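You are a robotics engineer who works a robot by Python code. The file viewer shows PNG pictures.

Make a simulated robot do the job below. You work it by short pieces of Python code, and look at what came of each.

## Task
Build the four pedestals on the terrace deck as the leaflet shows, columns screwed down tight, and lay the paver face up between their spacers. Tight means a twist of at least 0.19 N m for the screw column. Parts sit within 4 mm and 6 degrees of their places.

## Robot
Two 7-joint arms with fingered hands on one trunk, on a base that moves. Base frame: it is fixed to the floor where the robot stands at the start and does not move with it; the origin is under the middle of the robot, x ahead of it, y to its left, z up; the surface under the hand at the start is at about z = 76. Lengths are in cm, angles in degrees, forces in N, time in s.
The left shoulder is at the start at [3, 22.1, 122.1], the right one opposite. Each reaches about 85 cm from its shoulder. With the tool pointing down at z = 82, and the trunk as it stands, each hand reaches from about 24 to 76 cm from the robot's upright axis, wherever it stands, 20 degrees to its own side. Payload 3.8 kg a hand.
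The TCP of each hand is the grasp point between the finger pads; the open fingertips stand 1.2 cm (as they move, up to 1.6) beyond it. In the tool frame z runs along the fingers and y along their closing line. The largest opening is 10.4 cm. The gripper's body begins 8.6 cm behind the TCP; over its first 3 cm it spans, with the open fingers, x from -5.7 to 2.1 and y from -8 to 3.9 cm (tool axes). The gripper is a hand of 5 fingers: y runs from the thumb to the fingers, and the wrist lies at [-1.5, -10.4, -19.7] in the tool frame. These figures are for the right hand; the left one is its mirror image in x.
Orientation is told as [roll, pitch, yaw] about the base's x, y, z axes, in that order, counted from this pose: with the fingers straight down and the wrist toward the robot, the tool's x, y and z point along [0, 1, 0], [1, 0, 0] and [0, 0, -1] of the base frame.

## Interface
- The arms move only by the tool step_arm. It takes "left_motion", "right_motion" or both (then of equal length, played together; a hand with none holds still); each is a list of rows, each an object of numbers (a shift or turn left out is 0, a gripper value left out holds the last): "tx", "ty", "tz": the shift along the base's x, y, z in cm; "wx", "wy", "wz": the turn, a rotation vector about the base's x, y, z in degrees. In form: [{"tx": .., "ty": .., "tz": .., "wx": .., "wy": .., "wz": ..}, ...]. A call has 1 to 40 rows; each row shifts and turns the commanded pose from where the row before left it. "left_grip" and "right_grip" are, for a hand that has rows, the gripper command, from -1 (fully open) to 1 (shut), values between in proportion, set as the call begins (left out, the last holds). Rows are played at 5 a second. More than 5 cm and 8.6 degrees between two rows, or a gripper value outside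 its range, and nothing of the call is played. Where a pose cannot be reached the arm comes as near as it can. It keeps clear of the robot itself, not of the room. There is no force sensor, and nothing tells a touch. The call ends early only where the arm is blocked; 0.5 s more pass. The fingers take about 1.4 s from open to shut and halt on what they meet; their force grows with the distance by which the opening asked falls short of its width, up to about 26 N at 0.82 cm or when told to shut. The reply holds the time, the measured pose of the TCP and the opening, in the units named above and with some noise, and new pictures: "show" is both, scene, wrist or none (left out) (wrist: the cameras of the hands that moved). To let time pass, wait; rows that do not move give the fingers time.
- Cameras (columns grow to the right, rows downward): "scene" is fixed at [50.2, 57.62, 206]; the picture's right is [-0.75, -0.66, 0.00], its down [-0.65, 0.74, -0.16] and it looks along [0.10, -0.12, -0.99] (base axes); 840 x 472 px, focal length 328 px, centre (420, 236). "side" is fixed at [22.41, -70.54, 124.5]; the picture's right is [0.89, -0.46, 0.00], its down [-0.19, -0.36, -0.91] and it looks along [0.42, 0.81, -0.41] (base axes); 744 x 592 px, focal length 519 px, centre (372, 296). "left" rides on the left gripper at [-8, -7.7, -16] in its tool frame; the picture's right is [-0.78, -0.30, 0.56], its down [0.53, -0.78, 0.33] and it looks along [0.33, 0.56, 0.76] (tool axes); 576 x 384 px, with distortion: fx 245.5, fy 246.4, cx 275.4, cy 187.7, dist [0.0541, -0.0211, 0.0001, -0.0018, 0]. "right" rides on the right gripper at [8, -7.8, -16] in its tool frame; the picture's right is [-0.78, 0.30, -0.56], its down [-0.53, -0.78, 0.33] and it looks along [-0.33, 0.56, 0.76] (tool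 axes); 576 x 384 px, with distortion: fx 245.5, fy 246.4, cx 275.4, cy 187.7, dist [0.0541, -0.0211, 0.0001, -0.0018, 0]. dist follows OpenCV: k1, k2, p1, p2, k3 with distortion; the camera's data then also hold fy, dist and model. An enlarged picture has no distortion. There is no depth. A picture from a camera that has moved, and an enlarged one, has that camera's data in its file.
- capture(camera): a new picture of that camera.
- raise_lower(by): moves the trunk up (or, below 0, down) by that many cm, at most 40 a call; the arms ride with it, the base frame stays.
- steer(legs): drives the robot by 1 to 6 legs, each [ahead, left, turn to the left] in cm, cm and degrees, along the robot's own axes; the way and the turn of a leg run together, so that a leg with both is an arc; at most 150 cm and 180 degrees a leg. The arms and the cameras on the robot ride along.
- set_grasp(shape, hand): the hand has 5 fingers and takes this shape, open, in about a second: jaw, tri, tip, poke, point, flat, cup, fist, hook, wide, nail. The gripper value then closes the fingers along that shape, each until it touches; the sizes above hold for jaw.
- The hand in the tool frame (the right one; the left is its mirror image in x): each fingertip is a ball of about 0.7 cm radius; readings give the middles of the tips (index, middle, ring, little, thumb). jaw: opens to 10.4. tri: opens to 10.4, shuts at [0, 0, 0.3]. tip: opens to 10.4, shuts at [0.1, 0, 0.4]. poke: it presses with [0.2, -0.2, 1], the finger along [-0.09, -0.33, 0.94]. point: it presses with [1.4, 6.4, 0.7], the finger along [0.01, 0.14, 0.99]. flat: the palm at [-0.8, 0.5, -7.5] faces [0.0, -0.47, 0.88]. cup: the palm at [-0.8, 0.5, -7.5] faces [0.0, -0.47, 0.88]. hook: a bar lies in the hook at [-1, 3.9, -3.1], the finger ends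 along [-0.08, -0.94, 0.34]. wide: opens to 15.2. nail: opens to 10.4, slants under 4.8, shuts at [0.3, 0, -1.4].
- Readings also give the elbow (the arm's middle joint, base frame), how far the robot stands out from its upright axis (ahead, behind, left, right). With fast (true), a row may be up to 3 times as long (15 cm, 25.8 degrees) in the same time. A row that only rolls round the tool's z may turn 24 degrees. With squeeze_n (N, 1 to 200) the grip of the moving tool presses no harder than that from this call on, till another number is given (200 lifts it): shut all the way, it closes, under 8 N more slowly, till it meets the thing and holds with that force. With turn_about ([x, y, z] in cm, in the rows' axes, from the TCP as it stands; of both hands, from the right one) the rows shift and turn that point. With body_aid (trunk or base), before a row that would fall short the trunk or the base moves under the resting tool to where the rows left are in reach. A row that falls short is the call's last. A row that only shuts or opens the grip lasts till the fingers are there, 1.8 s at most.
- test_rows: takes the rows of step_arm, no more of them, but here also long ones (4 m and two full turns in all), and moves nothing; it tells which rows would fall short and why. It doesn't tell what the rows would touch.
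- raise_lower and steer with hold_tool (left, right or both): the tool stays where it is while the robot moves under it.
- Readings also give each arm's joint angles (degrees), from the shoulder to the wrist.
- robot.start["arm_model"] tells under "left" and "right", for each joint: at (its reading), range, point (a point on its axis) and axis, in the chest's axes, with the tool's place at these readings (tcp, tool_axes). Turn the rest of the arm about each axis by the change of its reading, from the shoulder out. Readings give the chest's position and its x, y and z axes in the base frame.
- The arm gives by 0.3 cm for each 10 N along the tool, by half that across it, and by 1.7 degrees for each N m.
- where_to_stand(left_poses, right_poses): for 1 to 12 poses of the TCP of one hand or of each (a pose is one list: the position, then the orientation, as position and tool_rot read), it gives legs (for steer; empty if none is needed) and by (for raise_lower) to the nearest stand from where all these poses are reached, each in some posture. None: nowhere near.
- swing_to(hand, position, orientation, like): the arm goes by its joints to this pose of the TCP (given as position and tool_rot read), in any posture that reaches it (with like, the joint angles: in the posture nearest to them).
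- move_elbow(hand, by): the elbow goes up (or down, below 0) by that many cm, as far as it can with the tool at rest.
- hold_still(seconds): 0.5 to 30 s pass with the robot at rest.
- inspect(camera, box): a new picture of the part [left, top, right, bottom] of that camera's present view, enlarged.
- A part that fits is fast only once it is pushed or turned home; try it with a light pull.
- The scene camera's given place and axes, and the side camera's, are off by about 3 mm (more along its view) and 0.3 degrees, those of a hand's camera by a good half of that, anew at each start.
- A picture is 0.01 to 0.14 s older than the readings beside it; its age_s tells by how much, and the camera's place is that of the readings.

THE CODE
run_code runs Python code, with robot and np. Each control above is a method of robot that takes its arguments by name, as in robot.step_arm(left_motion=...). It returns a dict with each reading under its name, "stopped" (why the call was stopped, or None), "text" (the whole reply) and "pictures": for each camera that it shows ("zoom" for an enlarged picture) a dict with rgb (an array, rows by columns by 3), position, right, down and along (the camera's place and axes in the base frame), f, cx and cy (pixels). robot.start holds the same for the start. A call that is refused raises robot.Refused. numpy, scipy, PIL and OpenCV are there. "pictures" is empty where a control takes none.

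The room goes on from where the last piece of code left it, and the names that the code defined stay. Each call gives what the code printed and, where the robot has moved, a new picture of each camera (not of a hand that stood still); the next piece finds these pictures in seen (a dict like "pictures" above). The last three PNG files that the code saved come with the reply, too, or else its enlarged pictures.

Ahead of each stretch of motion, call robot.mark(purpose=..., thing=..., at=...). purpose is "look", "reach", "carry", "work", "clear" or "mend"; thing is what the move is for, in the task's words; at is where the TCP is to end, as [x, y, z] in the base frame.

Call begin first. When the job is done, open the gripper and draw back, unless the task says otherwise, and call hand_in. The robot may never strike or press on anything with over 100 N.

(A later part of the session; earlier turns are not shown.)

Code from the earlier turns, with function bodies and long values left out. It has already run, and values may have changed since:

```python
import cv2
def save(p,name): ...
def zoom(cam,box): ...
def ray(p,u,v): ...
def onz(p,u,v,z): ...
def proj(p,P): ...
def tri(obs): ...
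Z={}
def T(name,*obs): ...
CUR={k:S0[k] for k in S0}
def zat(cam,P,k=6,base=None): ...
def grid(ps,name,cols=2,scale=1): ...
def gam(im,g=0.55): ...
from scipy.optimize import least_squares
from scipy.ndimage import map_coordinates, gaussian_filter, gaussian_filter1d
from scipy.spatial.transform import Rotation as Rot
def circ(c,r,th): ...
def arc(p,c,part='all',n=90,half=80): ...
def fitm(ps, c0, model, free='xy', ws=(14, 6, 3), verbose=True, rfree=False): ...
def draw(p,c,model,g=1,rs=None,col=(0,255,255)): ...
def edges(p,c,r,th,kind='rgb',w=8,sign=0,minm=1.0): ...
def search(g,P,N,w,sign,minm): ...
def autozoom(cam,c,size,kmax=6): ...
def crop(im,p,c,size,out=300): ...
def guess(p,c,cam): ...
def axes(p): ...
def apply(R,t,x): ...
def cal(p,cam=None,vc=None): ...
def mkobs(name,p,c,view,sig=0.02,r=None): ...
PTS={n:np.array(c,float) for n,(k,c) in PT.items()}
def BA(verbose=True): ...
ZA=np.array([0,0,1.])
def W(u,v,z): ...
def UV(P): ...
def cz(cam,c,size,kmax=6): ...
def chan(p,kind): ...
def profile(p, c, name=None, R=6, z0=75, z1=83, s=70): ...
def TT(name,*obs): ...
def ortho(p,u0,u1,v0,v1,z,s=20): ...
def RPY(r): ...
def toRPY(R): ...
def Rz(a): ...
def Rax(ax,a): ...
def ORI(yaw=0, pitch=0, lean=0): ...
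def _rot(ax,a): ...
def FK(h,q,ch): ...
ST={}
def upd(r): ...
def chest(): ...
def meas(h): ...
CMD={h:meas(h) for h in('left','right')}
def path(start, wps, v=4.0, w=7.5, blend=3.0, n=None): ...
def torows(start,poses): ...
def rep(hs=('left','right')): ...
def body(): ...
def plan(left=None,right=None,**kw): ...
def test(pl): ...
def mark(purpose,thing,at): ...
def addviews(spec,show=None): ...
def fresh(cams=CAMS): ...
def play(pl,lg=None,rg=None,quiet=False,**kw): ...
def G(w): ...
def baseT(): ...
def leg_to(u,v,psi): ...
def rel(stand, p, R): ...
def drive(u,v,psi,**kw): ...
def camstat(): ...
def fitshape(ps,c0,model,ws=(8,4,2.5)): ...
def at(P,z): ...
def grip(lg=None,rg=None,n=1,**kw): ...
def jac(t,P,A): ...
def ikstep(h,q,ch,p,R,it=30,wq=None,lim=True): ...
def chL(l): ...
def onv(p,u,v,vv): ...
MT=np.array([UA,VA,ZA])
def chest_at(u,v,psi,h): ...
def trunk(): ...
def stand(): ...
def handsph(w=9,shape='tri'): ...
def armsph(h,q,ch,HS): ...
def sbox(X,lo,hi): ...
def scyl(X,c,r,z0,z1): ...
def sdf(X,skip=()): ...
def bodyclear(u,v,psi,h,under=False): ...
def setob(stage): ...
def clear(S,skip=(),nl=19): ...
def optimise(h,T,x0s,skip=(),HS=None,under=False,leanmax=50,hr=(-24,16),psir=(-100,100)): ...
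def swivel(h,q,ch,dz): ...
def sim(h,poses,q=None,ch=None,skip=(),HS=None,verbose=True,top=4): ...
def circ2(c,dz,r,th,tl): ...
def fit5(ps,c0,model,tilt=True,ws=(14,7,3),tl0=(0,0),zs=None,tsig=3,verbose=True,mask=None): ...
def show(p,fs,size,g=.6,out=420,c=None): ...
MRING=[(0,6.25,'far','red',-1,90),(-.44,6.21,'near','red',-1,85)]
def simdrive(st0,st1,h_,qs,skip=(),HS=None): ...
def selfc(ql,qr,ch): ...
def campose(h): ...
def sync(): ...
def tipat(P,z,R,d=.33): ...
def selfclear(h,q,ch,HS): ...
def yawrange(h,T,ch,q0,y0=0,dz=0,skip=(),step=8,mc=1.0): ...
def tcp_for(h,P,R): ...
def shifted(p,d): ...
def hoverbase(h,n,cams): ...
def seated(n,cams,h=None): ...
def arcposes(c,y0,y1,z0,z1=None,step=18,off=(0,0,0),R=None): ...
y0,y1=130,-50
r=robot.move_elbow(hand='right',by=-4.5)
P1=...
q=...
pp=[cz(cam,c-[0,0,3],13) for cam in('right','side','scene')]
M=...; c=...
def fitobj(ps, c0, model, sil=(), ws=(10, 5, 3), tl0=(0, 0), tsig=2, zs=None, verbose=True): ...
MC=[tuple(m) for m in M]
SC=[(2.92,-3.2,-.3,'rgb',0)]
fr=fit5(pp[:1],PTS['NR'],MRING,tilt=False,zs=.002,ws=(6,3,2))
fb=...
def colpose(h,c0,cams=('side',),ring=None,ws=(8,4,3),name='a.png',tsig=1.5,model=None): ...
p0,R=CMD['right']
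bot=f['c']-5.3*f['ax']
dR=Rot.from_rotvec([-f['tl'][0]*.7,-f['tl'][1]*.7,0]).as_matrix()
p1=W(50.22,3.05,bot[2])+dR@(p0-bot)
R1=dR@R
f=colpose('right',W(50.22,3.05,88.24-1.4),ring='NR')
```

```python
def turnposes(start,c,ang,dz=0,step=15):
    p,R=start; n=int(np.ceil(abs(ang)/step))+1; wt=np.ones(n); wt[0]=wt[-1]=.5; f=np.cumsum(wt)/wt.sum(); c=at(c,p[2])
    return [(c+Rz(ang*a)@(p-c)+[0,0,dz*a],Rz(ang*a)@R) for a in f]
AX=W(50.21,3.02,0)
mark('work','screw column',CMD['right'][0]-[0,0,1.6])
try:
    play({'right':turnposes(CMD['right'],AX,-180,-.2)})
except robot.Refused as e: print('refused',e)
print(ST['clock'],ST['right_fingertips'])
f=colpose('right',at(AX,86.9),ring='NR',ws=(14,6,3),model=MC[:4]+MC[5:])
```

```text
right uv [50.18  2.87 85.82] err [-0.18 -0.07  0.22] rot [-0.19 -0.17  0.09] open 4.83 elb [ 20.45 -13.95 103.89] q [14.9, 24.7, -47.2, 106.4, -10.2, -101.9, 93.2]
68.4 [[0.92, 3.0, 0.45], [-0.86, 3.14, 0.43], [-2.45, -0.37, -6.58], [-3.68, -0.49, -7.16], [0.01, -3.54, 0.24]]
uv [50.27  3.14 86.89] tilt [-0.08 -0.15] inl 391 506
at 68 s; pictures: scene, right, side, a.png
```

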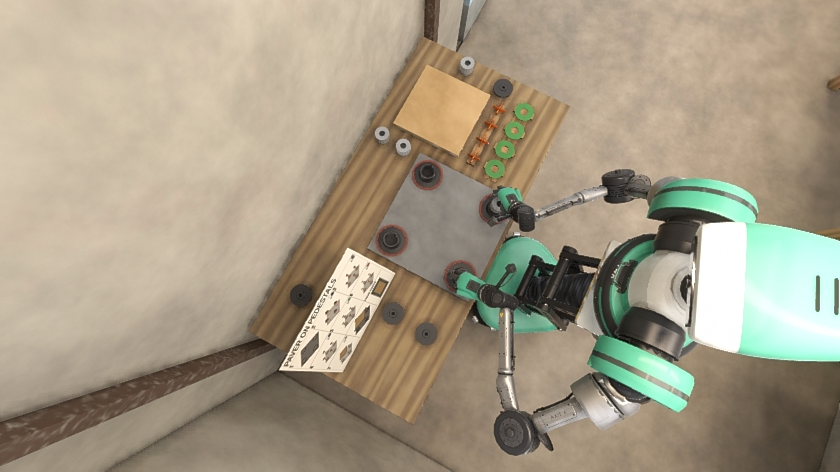

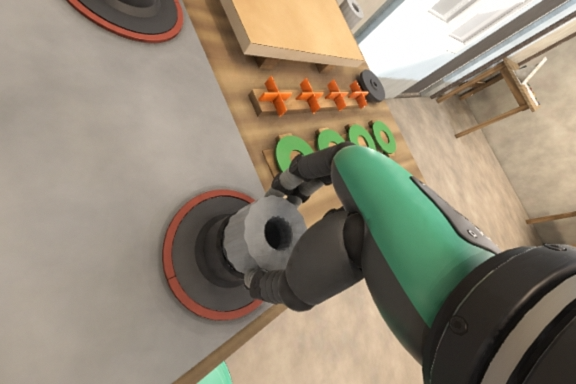

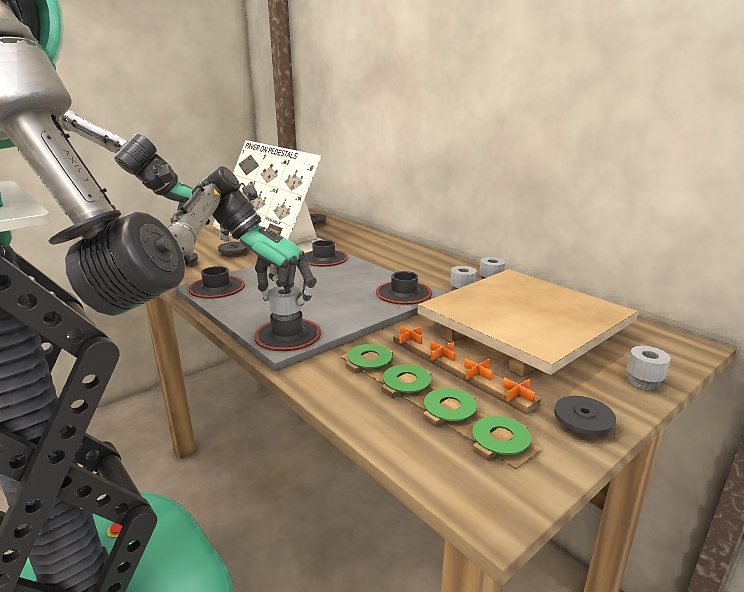

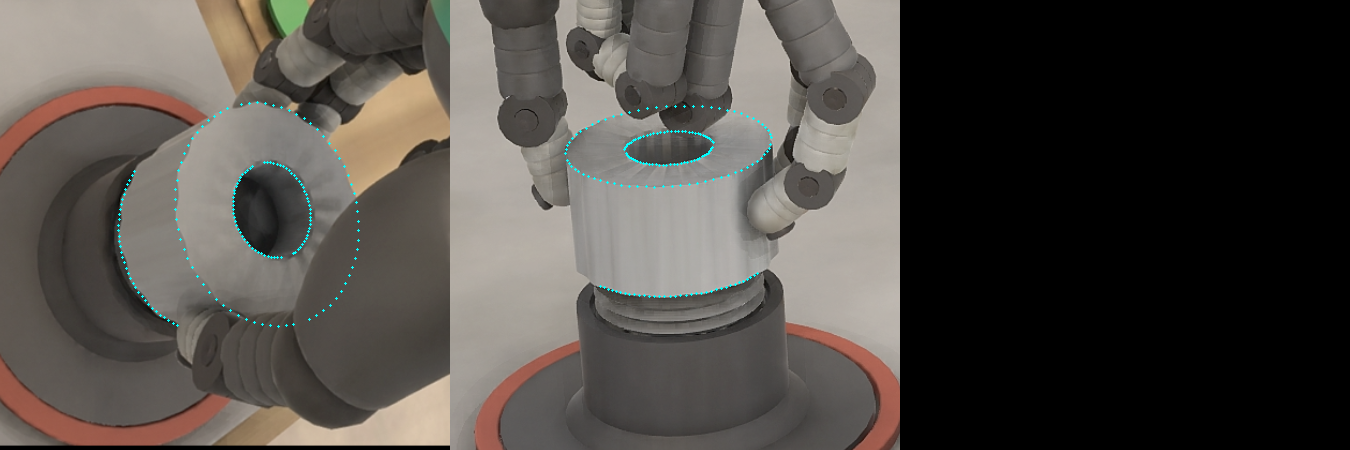

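```python
MCOLL=[(3.7,2.54,'near','log',1,60),(3.72,3.0,'near','log',-1,80)]
def gapfit(p,n,top0,verbose=True):
    fb=fitobj([p],at(PTS[n],78.32),MCOLL if top0>85.9 else MCOLL[1:],[(3.0,1.4,3.3,'log',0)],ws=(7,4,2.5),tsig=.01,zs=.002,verbose=False)
    fc=fitobj([p],at(fb['c'],top0),MC[:4]+MC[5:],SC,ws=(14,6,3),tsig=.01,zs=.002,verbose=False)
    o=p['position']; d=fc['c']-o; s=((fb['c']-o)[:2]@d[:2])/(d[:2]@d[:2]); P=o+s*d
    if verbose: print('base',UV(fb['c']-PTS[n])[:2],fb['n'],'top %.3f'%P[2],'lateral',UV(P-fb['c'])[:2],fc['n'],fc['N'])
    return P[2],fb,fc
pS=f['pp'][1]; gapfit(pS,'NR',86.9)
import glob,os
fs=sorted(glob.glob('*zoom*'),key=os.path.getmtime); print(fs[-12:])
```

```text
base [-0.16 -0.2 ] 56 top 87.044 lateral [ 0. -0.] 218 258
[]
at 68 s; pictures: none, as the robot has not moved
```

```python
HIST=[pS]
z,fb,fc=gapfit(pS,'NR',86.9)
p=zat('side',at(PTS['NR'],83),14); p=cal(p)
grid([show(pS,[fc,fb],11,g=.6,out=700,c=at(PTS['NR'],83)),gam(p,.6)],'a.png',2)
```

```text
base [-0.16 -0.2 ] 56 top 87.044 lateral [ 0. -0.] 218 258
at 68 s; pictures: a.png
```

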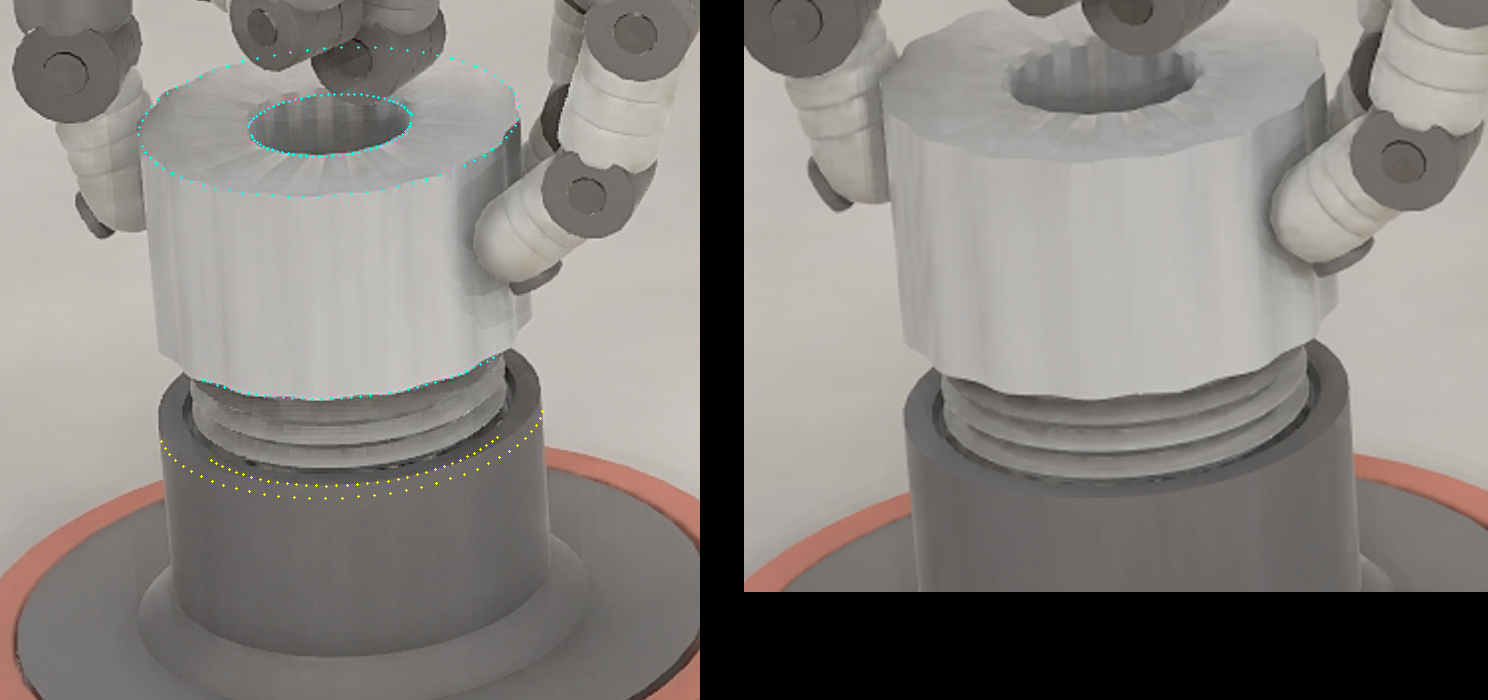

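```python
def yawof(R): y=MT@R[:,1]; return np.degrees(np.arctan2(y[1],y[0]))
def backposes(h,c,top,y0,step=22):
    # open hand swings back to yaw y0 and ends centred on the column
    p,R=CMD[h]; a0=yawof(R); ang=(y0-a0)%360; Rend=ORI(y0); pe=at(c,top-1.1)-Rend@np.array([0,-.12,0])
    n=int(np.ceil(ang/step))+1; wt=np.ones(n); wt[0]=wt[-1]=.5; f=np.cumsum(wt)/wt.sum()
    tl=Rot.from_matrix(ORI(a0)@R.T).as_rotvec()
    return [(p+(pe-p)*a,Rz(ang*a)@Rot.from_rotvec(tl*min(1,a)).as_matrix()@R) for a in f]
def stroke(h,c,top,y0,ang,sq=14,pitch=.4,step=18,press=0.0):
    K='lg' if h=='left' else 'rg'
    play({h:[CMD[h]]},**{K:G(7.6)},quiet=True)
    play({h:backposes(h,c,top,y0)},quiet=True)
    play({h:[CMD[h]]},**{K:1},squeeze_n=sq,quiet=True); t0=ST[h+'_fingertips']
    play({h:turnposes(CMD[h],c,-ang,-pitch*ang/360-press,step)})
    t1=ST[h+'_fingertips']; print(' tips',[t0[i][:2] for i in(0,1,4)],'->',[t1[i][:2] for i in(0,1,4)],'t',ST['clock'])
P1=backposes('right',AX,86.88,160); q=sim('right',P1,skip=('c1','NR'),top=1); print(np.min([selfclear('right',a,chest(),handsph(8)) for a in sim.last['qs']],0))
q=sim('right',turnposes(P1[-1],AX,-220),q,skip=('c1','NR'),top=1); print(min(selfc(ST['left_joint angles'],a,chest()) for a in sim.last['qs']))
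stroke('right',AX,86.88,160,220)
MC2=MC[:4]+MC[5:]
f=colpose('right',at(AX,86.64),ring='NR',ws=(14,6,3),model=MC2); HIST.append(f['pp'][1])
```

```text
right err 0.0 q [  58.   30.  -79.   68.   96.  -94. -125.] margin 19 j6 el [ 34. -16. 116.] [('deck', (11.5, 27, 1))]
[ 0.79 13.52]
right err 0.0 q [  19.   24.  -51.  103.   -7. -108.  104.] margin 7 j6 el [ 22. -14. 105.] [('deck', (11.6, 27, 0))]
8.237456327836345
right uv [50.33  2.95 85.66] err [0.06 0.03 0.12] rot [ 0.16 -0.48  0.09] open 4.9 elb [ 20.54 -12.22 103.35] q [14.6, 20.4, -45.3, 103.2, -12.9, -106.2, 99.4]
 tips [[0.93, 3.09], [-0.91, 3.31], [0.06, -3.85]] -> [[0.81, 3.05], [-0.88, 3.18], [-0.01, -3.55]] t 77.7
uv [50.29  3.17 86.72] tilt [0.08 0.4 ] inl 384 498
at 78 s; pictures: scene, right, side, a.png
```

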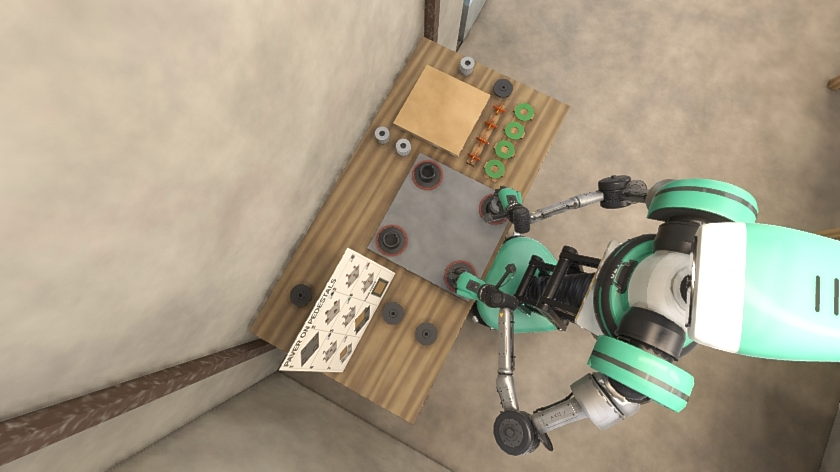

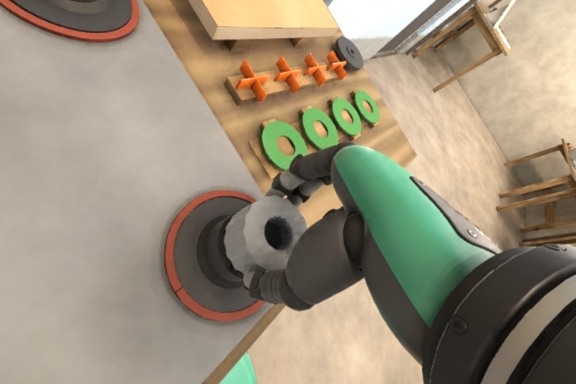

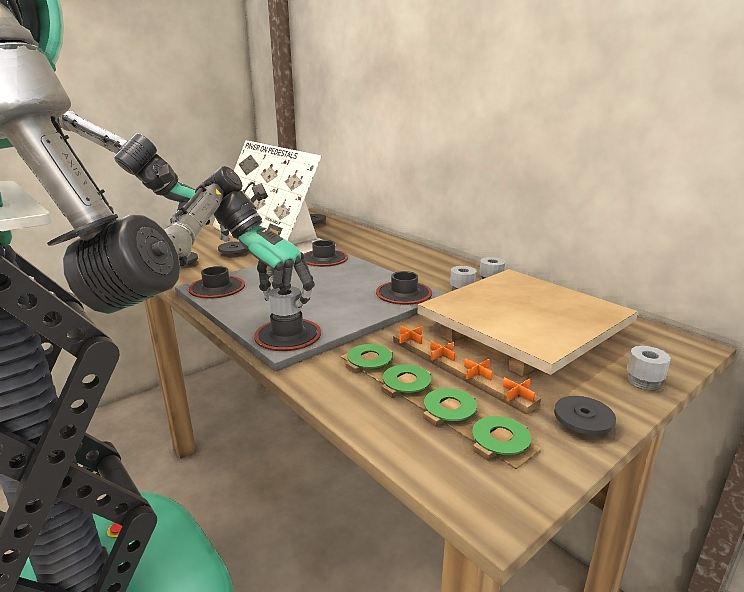

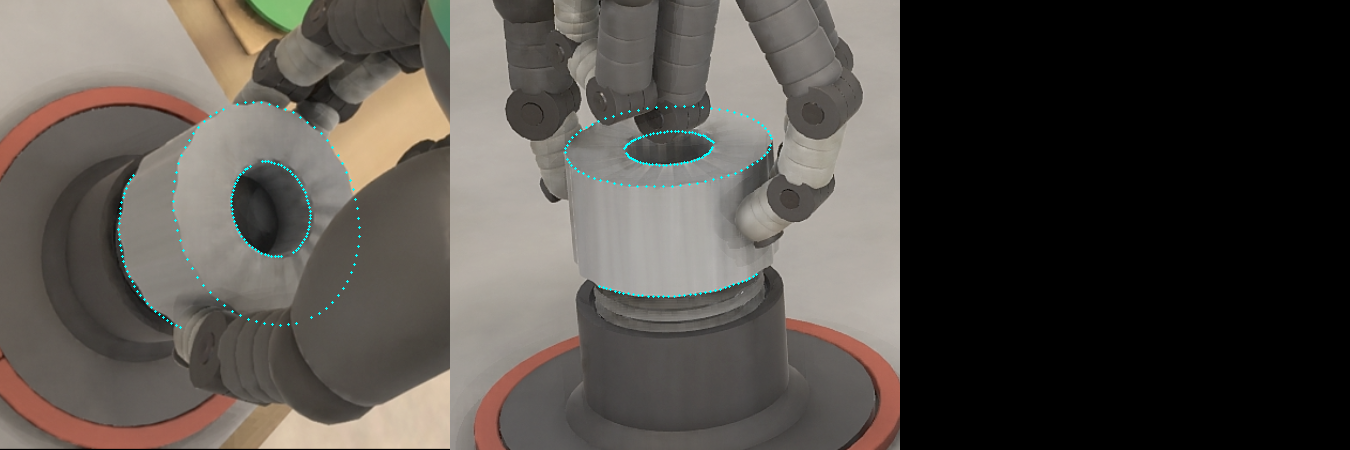

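```python
def unwrap(p,c,r,z0,z1,half=55,s=100):
    # picture resampled on the near side of a cylinder
    a=np.arctan2(p['position'][1]-c[1],p['position'][0]-c[0]); th,z=np.meshgrid(a+np.radians(np.linspace(-half,half,220)),np.arange(z1,z0,-1/s))
    q=proj(p,np.stack([c[0]+r*np.cos(th),c[1]+r*np.sin(th),z],-1))-.5
    return cv2.remap(p['rgb'],q[...,0].astype(np.float32),q[...,1].astype(np.float32),cv2.INTER_CUBIC)
def zedges(p,c,r=2.97,z0=78,z1=88,half=25):
    u=unwrap(p,c,r,z0,z1,half).astype(float).mean(2); g=gaussian_filter1d(np.log(np.median(u,axis=1)+5),2.5,order=1)*100
    from scipy.signal import find_peaks
    i,_=find_peaks(abs(g),height=.35); return [(round(z1-k/100,2),round(float(g[k]),1)) for k in i]
for p in HIST: print(zedges(p,W(50.28,3.14,0)))
grid([gam(unwrap(p,W(50.28,3.14,0),2.97,77,88,60,60),.6) for p in HIST]+[cv2.resize(gam(crop(p['rgb'],p,at(AX,80),12,660),.4),None,fx=1,fy=1) for p in HIST],'a.png',4)
```

```text
[(np.float64(87.88), -0.6), (np.float64(87.63), 12.8), (np.float64(86.93), 2.0), (np.float64(83.52), -15.1), (np.float64(83.42), 1.8), (np.float64(83.31), 1.7), (np.float64(83.23), 1.0), (np.float64(83.15), -3.5), (np.float64(83.07), 5.7), (np.float64(82.91), 1.5), (np.float64(82.83), 1.0), (np.float64(82.75), -12.8), (np.float64(82.68), 7.4), (np.float64(82.5), 2.0), (np.float64(82.43), 1.6), (np.float64(82.35), -18.6), (np.float64(82.26), 2.6), (np.float64(82.17), 0.7), (np.float64(82.07), 5.1), (np.float64(81.99), -0.4), (np.float64(79.32), -0.5), (np.float64(79.14), -1.1), (np.float64(79.07), 6.3), (np.float64(78.14), -3.3), (np.float64(78.05), 0.5)]
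[(np.float64(87.92), -0.8), (np.float64(87.65), -0.8), (np.float64(87.6), -0.7), (np.float64(87.49), 13.4), (np.float64(86.77), 2.4), (np.float64(83.46), 0.4), (np.float64(83.37), -15.9), (np.float64(83.28), 1.7), (np.float64(83.15), 1.4), (np.float64(83.07), 0.5), (np.float64(83.01), -3.8), (np.float64(82.93), 5.3), (np.float64(82.84), 1.2), (np.float64(82.76), 1.4), (np.float64(82.69), 1.0), (np.float64(82.61), -14.5), (np.float64(82.54), 7.7), (np.float64(82.34), 1.8), (np.float64(82.26), -11.5), (np.float64(82.19), 2.1), (np.float64(82.08), 4.6), (np.float64(79.46), -0.4), (np.float64(79.33), -0.4), (np.float64(79.25), -0.5), (np.float64(79.15), -1.0), (np.float64(79.08), 6.6), (np.float64(78.15), -3.4), (np.float64(78.07), 0.6)]
at 78 s; pictures: none, as the robot has not moved
```

```python
def enh(im,s=12,k=14):
    g=np.log(im.astype(float).mean(2)+5); d=gaussian_filter(g,1.2)-gaussian_filter(g,s); return np.repeat(np.clip(128+d*128*k,0,255).astype(np.uint8)[...,None],3,2)
grid([enh(crop(p['rgb'],p,at(AX,80),13,800)) for p in HIST],'a.png',2)
p=cz('right',at(AX,79),13); p2=cz('scene',at(AX,79),14); p3=cz('left',at(PTS['NL'],79),14)
grid([enh(p['rgb']),enh(p3['rgb']),gam(p),gam(p3)],'b.png',2)
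```

```text
at 78 s; pictures: a.png, b.png
```

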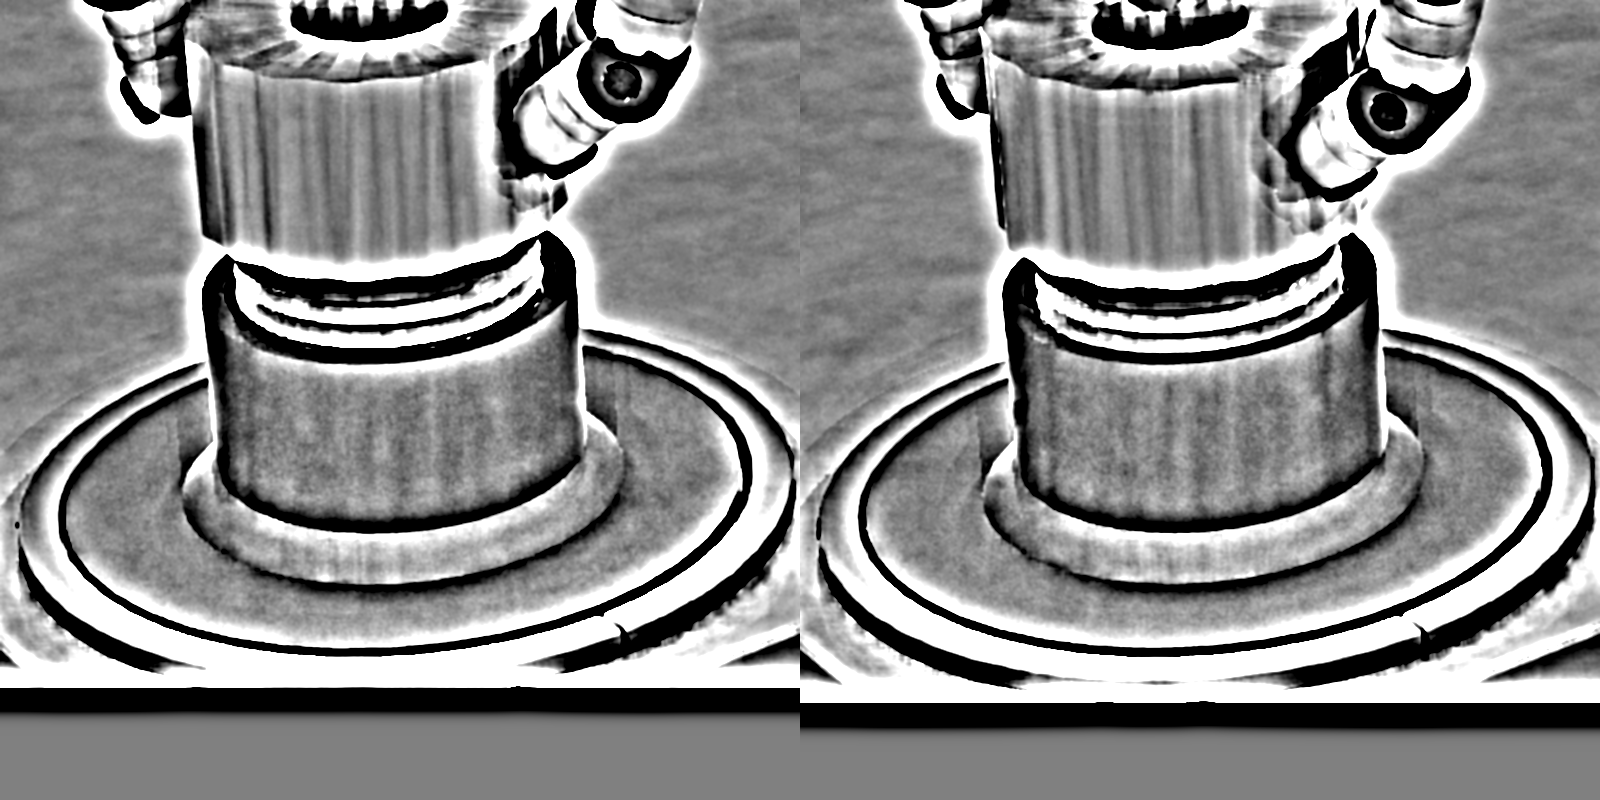

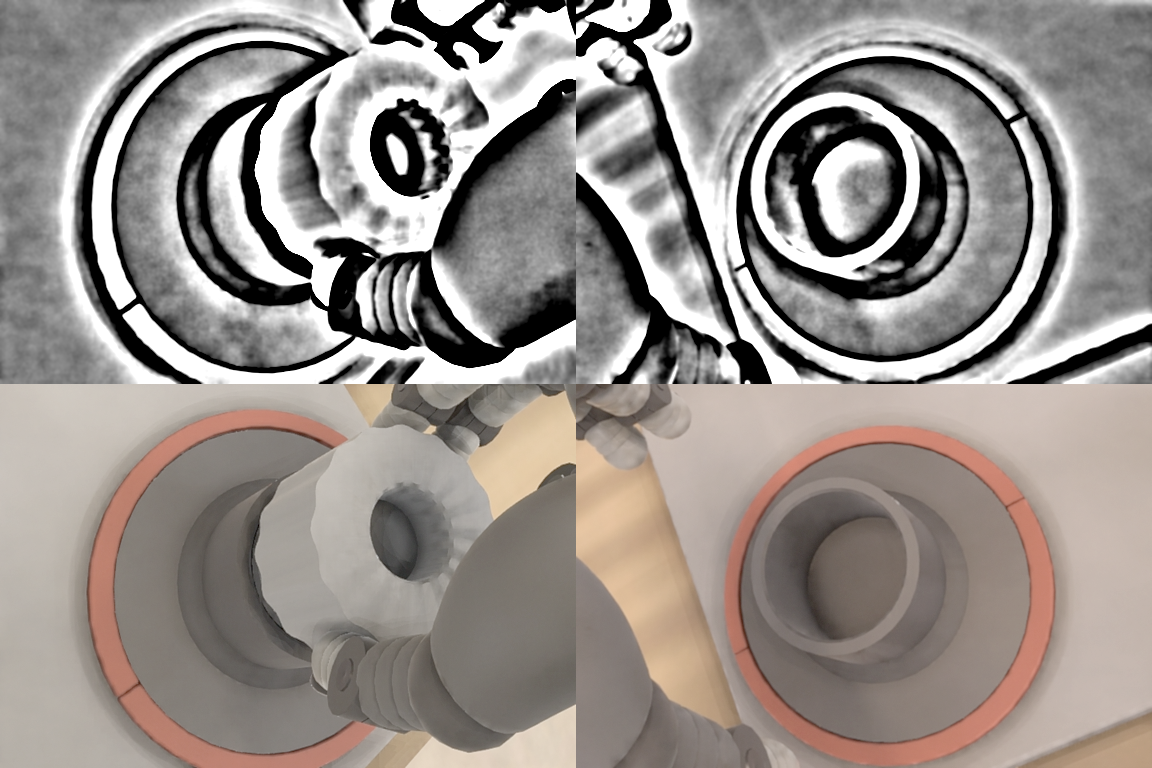

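```python
def coltex(p,c,top,r0=1.6,r1=3.2):
    th,r=np.meshgrid(np.radians(np.arange(0,360,.5)),np.arange(r0,r1,.01))
    q=proj(p,np.stack([c[0]+r*np.cos(th),c[1]+r*np.sin(th),top+0*r],-1))-.5
    return cv2.remap(p['rgb'],q[...,0].astype(np.float32),q[...,1].astype(np.float32),cv2.INTER_CUBIC)
def flute(p,c,top,part='near',half=70,dz=0,kind='rgb',sg=0):
    cc=at(c,top+dz); th=arc(p,cc,part,n=400,half=half); q,N,t=edges(p,cc,2.9,th,kind,w=max(3,.17*p['f']/np.linalg.norm(cc-p['position'])),sign=sg)
    P=np.array([onz(p,u,v,cc[2]) for u,v in q]); d=P-cc; a=np.arctan2(d[:,1],d[:,0]); r=np.hypot(d[:,0],d[:,1]); out=[]
    for n in(14,15,16,18):
        A=np.stack([np.ones_like(a),np.cos(a),np.sin(a),np.cos(n*a),np.sin(n*a)],1); s=least_squares(lambda x:A@x-r,[2.9,0,0,0,0],loss='cauchy',f_scale=.02)
        out.append((round(float(np.hypot(*s.x[3:])),3),n,round(float(np.degrees(np.arctan2(s.x[4],s.x[3]))/n%(360/n)),2)))
    return max(out)
for p,t in zip(HIST,(86.92,86.77)): print(flute(p,W(50.28,3.14,0),t,dz=-3.4,sg=-1,half=55))
def incam(h):
    fresh([h]); return cal(zoom(h,[200,170,350,300]),h)
AX=W(50.25,3.08,0); h='right'
play({h:[CMD[h]]},rg=G(7.6),quiet=True); play({h:backposes(h,AX,86.72,160)},quiet=True); play({h:[CMD[h]]},rg=1,squeeze_n=14,quiet=True)
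a=incam(h); fresh(['side']); HIST.append(cz('side',at(AX,84),13)); print(zedges(HIST[-1],W(50.28,3.14,0)),flute(HIST[-1],W(50.28,3.14,0),86.77,dz=-3.4,sg=-1,half=55))
play({h:turnposes(CMD[h],AX,-220,-.4,18)})
b=incam(h); fresh(['side']); HIST.append(cz('side',at(AX,84),13)); print(zedges(HIST[-1],W(50.28,3.14,0)),flute(HIST[-1],W(50.28,3.14,0),86.55,dz=-3.4,sg=-1,half=55))
grid([a,b,enh(a['rgb'],8,6),enh(b['rgb'],8,6)],'a.png',2)
```

```text
(0.05, 16, 19.15)
(0.049, 16, 3.15)
[(np.float64(87.96), -1.4), (np.float64(87.48), 10.8), (np.float64(87.13), 0.7), (np.float64(86.98), 0.5), (np.float64(86.76), -1.2), (np.float64(83.45), 0.4), (np.float64(83.36), -15.7), (np.float64(83.25), 2.1), (np.float64(83.12), 1.4), (np.float64(82.98), -5.6), (np.float64(82.91), 6.7), (np.float64(82.77), 0.9), (np.float64(82.68), 0.8), (np.float64(82.59), -13.5), (np.float64(82.52), 7.3), (np.float64(82.32), 1.7), (np.float64(82.24), -11.5), (np.float64(82.17), 2.4), (np.float64(82.06), 4.0), (np.float64(79.43), -0.4), (np.float64(79.37), -0.4), (np.float64(79.27), -0.4), (np.float64(79.13), -1.1), (np.float64(79.06), 7.6), (np.float64(78.13), -3.1), (np.float64(78.05), 0.7)] (0.048, 16, 2.06)
right uv [50.28  3.   85.43] err [-0.03  0.03  0.21] rot [ 0.09 -0.76  0.29] open 4.87 elb [ 20.44 -12.4  103.66] q [14.6, 20.5, -45.6, 103.0, -13.1, -105.7, 99.8]
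[(np.float64(87.92), -0.4), (np.float64(87.82), -1.4), (np.float64(87.6), -0.8), (np.float64(87.51), -0.7), (np.float64(87.43), -0.6), (np.float64(87.34), 14.8), (np.float64(86.63), 2.8), (np.float64(83.32), 0.4), (np.float64(83.23), -16.6), (np.float64(83.14), 2.2), (np.float64(83.05), 1.0), (np.float64(82.98), 1.3), (np.float64(82.85), -8.0), (np.float64(82.77), 6.9), (np.float64(82.63), 1.6), (np.float64(82.53), 1.8), (np.float64(82.45), -16.8), (np.float64(82.37), 3.0), (np.float64(82.16), 5.5), (np.float64(82.08), -0.4), (np.float64(79.49), -0.4), (np.float64(79.37), -0.4), (np.float64(79.22), -0.9), (np.float64(79.15), 6.2), (np.float64(78.23), -4.0), (np.float64(78.15), 1.0), (np.float64(78.08), 0.6)] (0.047, 16, 10.5)
at 87 s; pictures: scene, side, a.png
```

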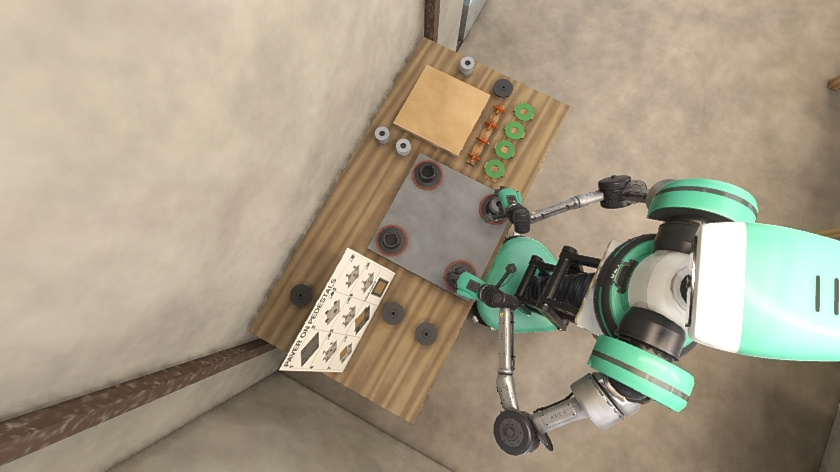

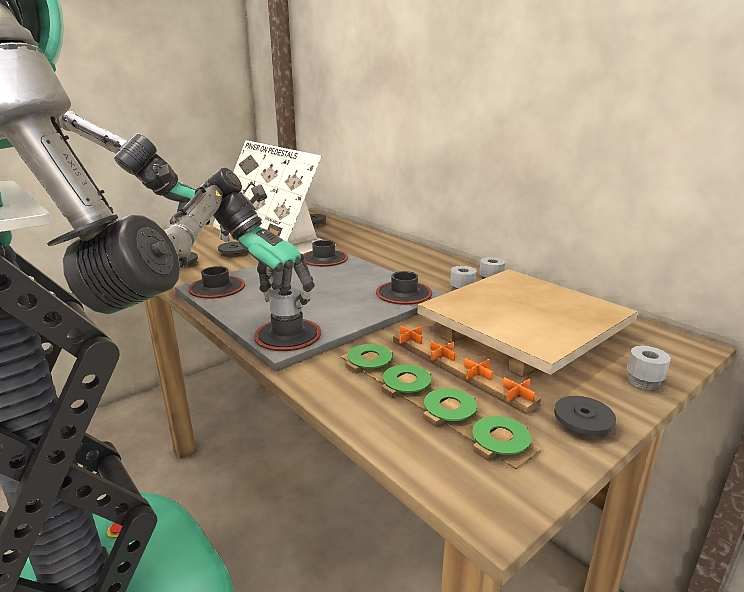

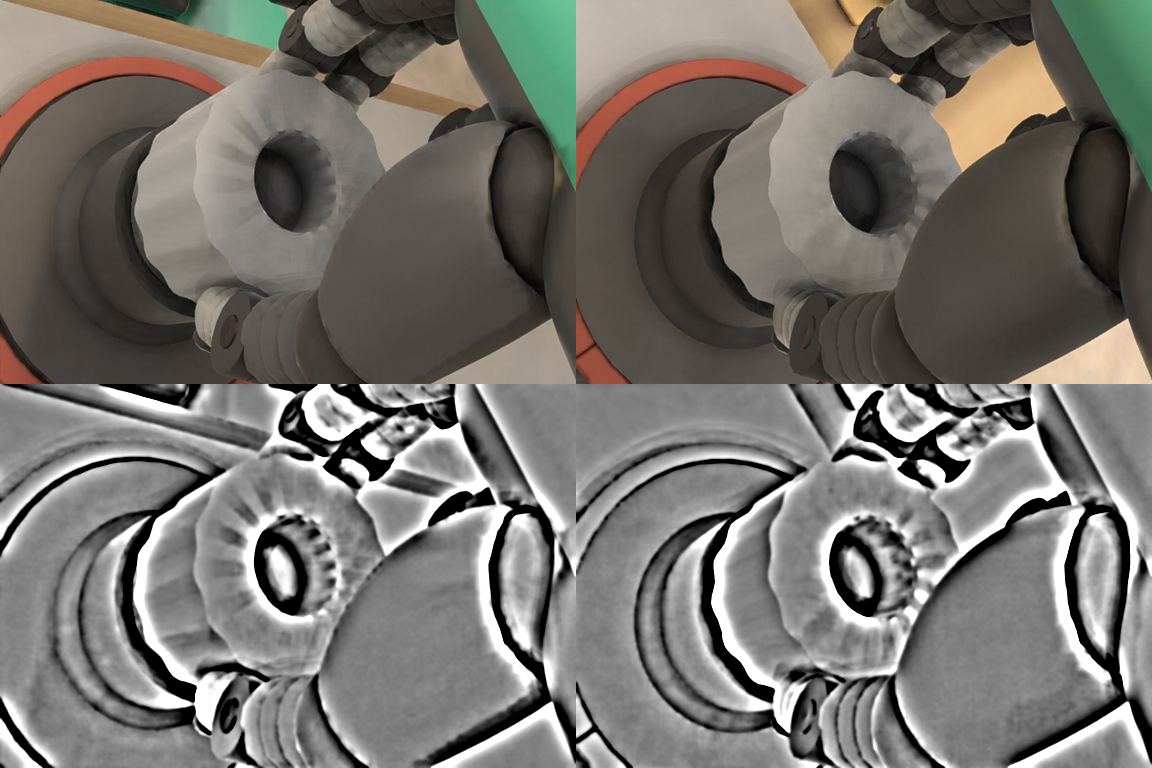

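```python
def gap(n,c=None,verbose=True):
    fresh(['side']); c=PTS[n] if c is None else c; p=cz('side',at(c,83),13); HIST.append(p); e=zedges(p,c)
    try:
        cone=max([a for a in e if 78.7<a[0]<79.5],key=lambda a:a[1])[0]
        sh=max([a for a in e if cone+2.8<a[0]<cone+5 and a[1]<-9],key=lambda a:a[0])[0]
        g=sh-cone-3.0; fl=flute(p,c,sh,sg=-1,half=55)
        if verbose: print(n,'gap %.2f'%g,'cone',cone,'flute',fl)
        return g
    except Exception as ex: print('no gap',e); return None
def stroke(h,c,top,y0,ang,sq=14,pitch=.4,step=18,press=0.16):
    K='lg' if h=='left' else 'rg'
    play({h:[CMD[h]]},**{K:G(7.6)},quiet=True)
    play({h:backposes(h,c,top,y0)},quiet=True)
    play({h:[CMD[h]]},**{K:1},squeeze_n=sq,quiet=True)
    ps=turnposes(CMD[h],c,-ang,-pitch*ang/360,step); ps=[(p-[0,0,press*min(1,(i+1)/1.5)],R) for i,(p,R) in enumerate(ps)]
    play({h:ps})
AX=W(50.25,3.04,0); g=1.07
for k in range(4):
    stroke('right',AX,85.43+g,160,220); g2=gap('NR')
    if g2 is None or abs(g-g2-.24)>.12: break
    g=g2
print(ST['clock']); grid([gam(HIST[-1],.7)],'a.png',1)
```

```text
right uv [50.17  2.95 85.01] err [-0.14  0.02  0.01] rot [ 0.15 -0.26  0.19] open 4.86 elb [ 20.04 -11.91 103.36] q [14.1, 20.0, -45.0, 102.5, -13.5, -105.5, 99.3]
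NR gap 0.82 cone 79.17 flute (0.048, 16, 14.15)
right uv [50.23  2.89 84.95] err [-0.08 -0.05  0.2 ] rot [-0.02 -0.36  0.29] open 4.8 elb [ 19.42 -10.97 102.9 ] q [12.3, 18.3, -43.0, 102.2, -16.0, -104.7, 97.4]
NR gap 0.59 cone 79.16 flute (0.05, 16, 18.15)
right uv [50.22  2.82 84.86] err [-0.09 -0.12  0.34] rot [-0.15 -0.55  0.19] open 4.82 elb [ 19.82 -11.29 102.81] q [12.3, 18.4, -43.2, 101.9, -16.2, -104.4, 97.7]
NR gap 0.34 cone 79.14 flute (0.051, 16, 2.02)
right uv [50.    2.81 84.4 ] err [-0.31 -0.13  0.13] rot [0.09 0.05 0.29] open 4.86 elb [ 19.72 -11.34 103.02] q [12.3, 18.5, -43.1, 101.8, -15.7, -104.4, 97.5]
NR gap 0.12 cone 79.29 flute (0.05, 16, 7.52)
124.9
at 125 s; pictures: scene, right, side, a.png
```

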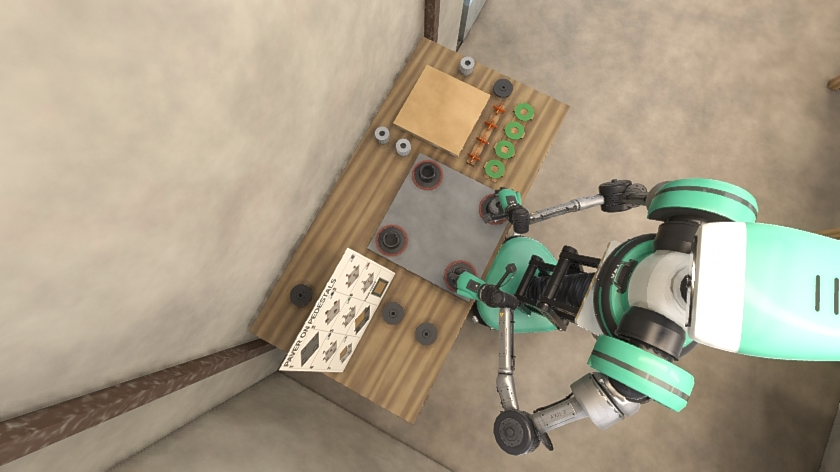

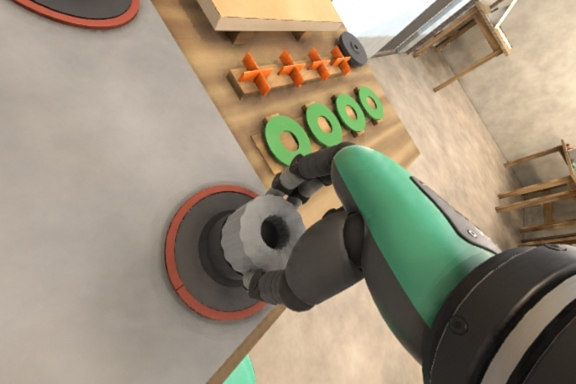

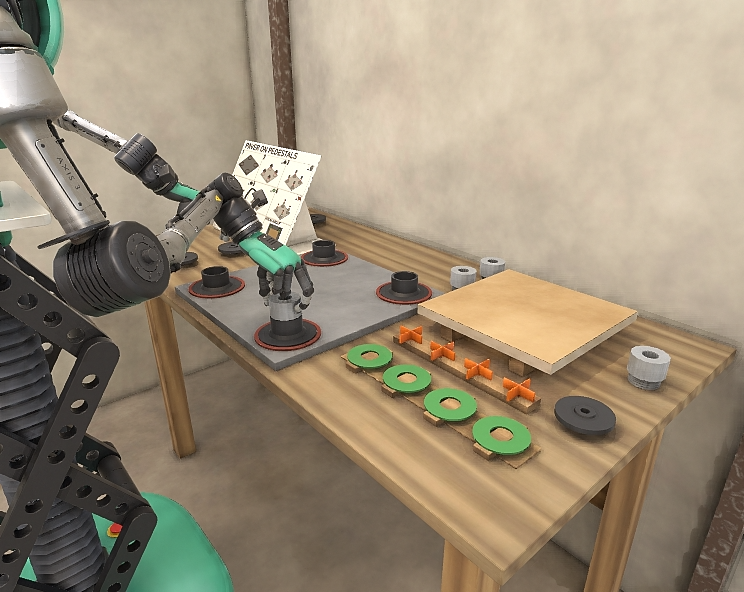

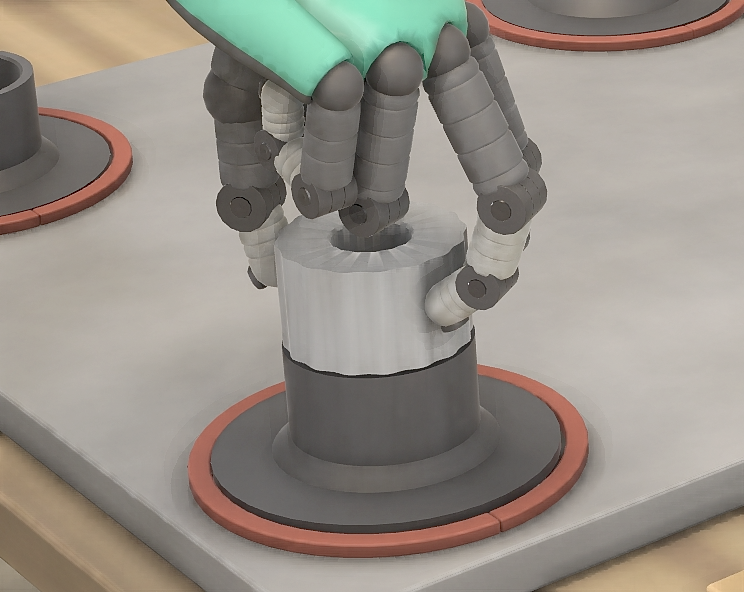

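```python
h='right'; AX=W(50.25,3.02,0)
play({h:[CMD[h]]},rg=G(7.6),quiet=True); gap('NR')
play({h:backposes(h,AX,85.55,160)},quiet=True); play({h:[CMD[h]]},rg=1,squeeze_n=26); print(ST['right_fingertips'])
p,R=CMD[h]
ps=[(p-[0,0,.3],R),(p-[0,0,.6],R)]; ps+=turnposes(ps[-1],AX,-200,-.1,12)
play({h:ps}); print(ST['right_fingertips']); g=gap('NR'); a=incam(h); A0=CUR[h]; rot0=ST['right_tool_rot']
grid([gam(HIST[-2],.7),gam(HIST[-1],.7),a],'a.png',2)
grid([enh(crop(p['rgb'],p,at(AX,80),13,600)) for p in (HIST[-4],HIST[-2],HIST[-1])],'b.png',3)
```

```text
NR gap 0.09 cone 79.14 flute (0.051, 16, 8.66)
right uv [50.04  3.37 84.52] err [-0.09  0.3   0.07] rot [0.03 0.09 0.39] open 4.35 elb [ 34.62 -15.62 115.79] q [57.0, 29.0, -79.8, 65.5, 96.0, -93.4, -126.7]
[[0.85, 2.89, 0.39], [-0.85, 2.8, 0.33], [-2.5, -0.74, -6.05], [-3.51, -0.8, -6.71], [0.02, -3.7, 0.32]]
right uv [50.3   2.83 84.17] err [-0.04 -0.11  0.42] rot [-0.25 -0.31  1.29] open 4.24 elb [ 20.25 -17.01 105.4 ] q [15.5, 30.8, -51.4, 107.8, -7.1, -92.6, 90.0]
[[0.77, 2.91, 0.44], [-1.03, 2.79, 0.41], [-2.5, -0.48, -6.5], [-3.69, -0.54, -7.12], [-0.11, -3.48, 0.3]]
NR gap 0.06 cone 79.14 flute (0.046, 16, 14.12)
at 136 s; pictures: scene, right, side, a.png, b.png
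```

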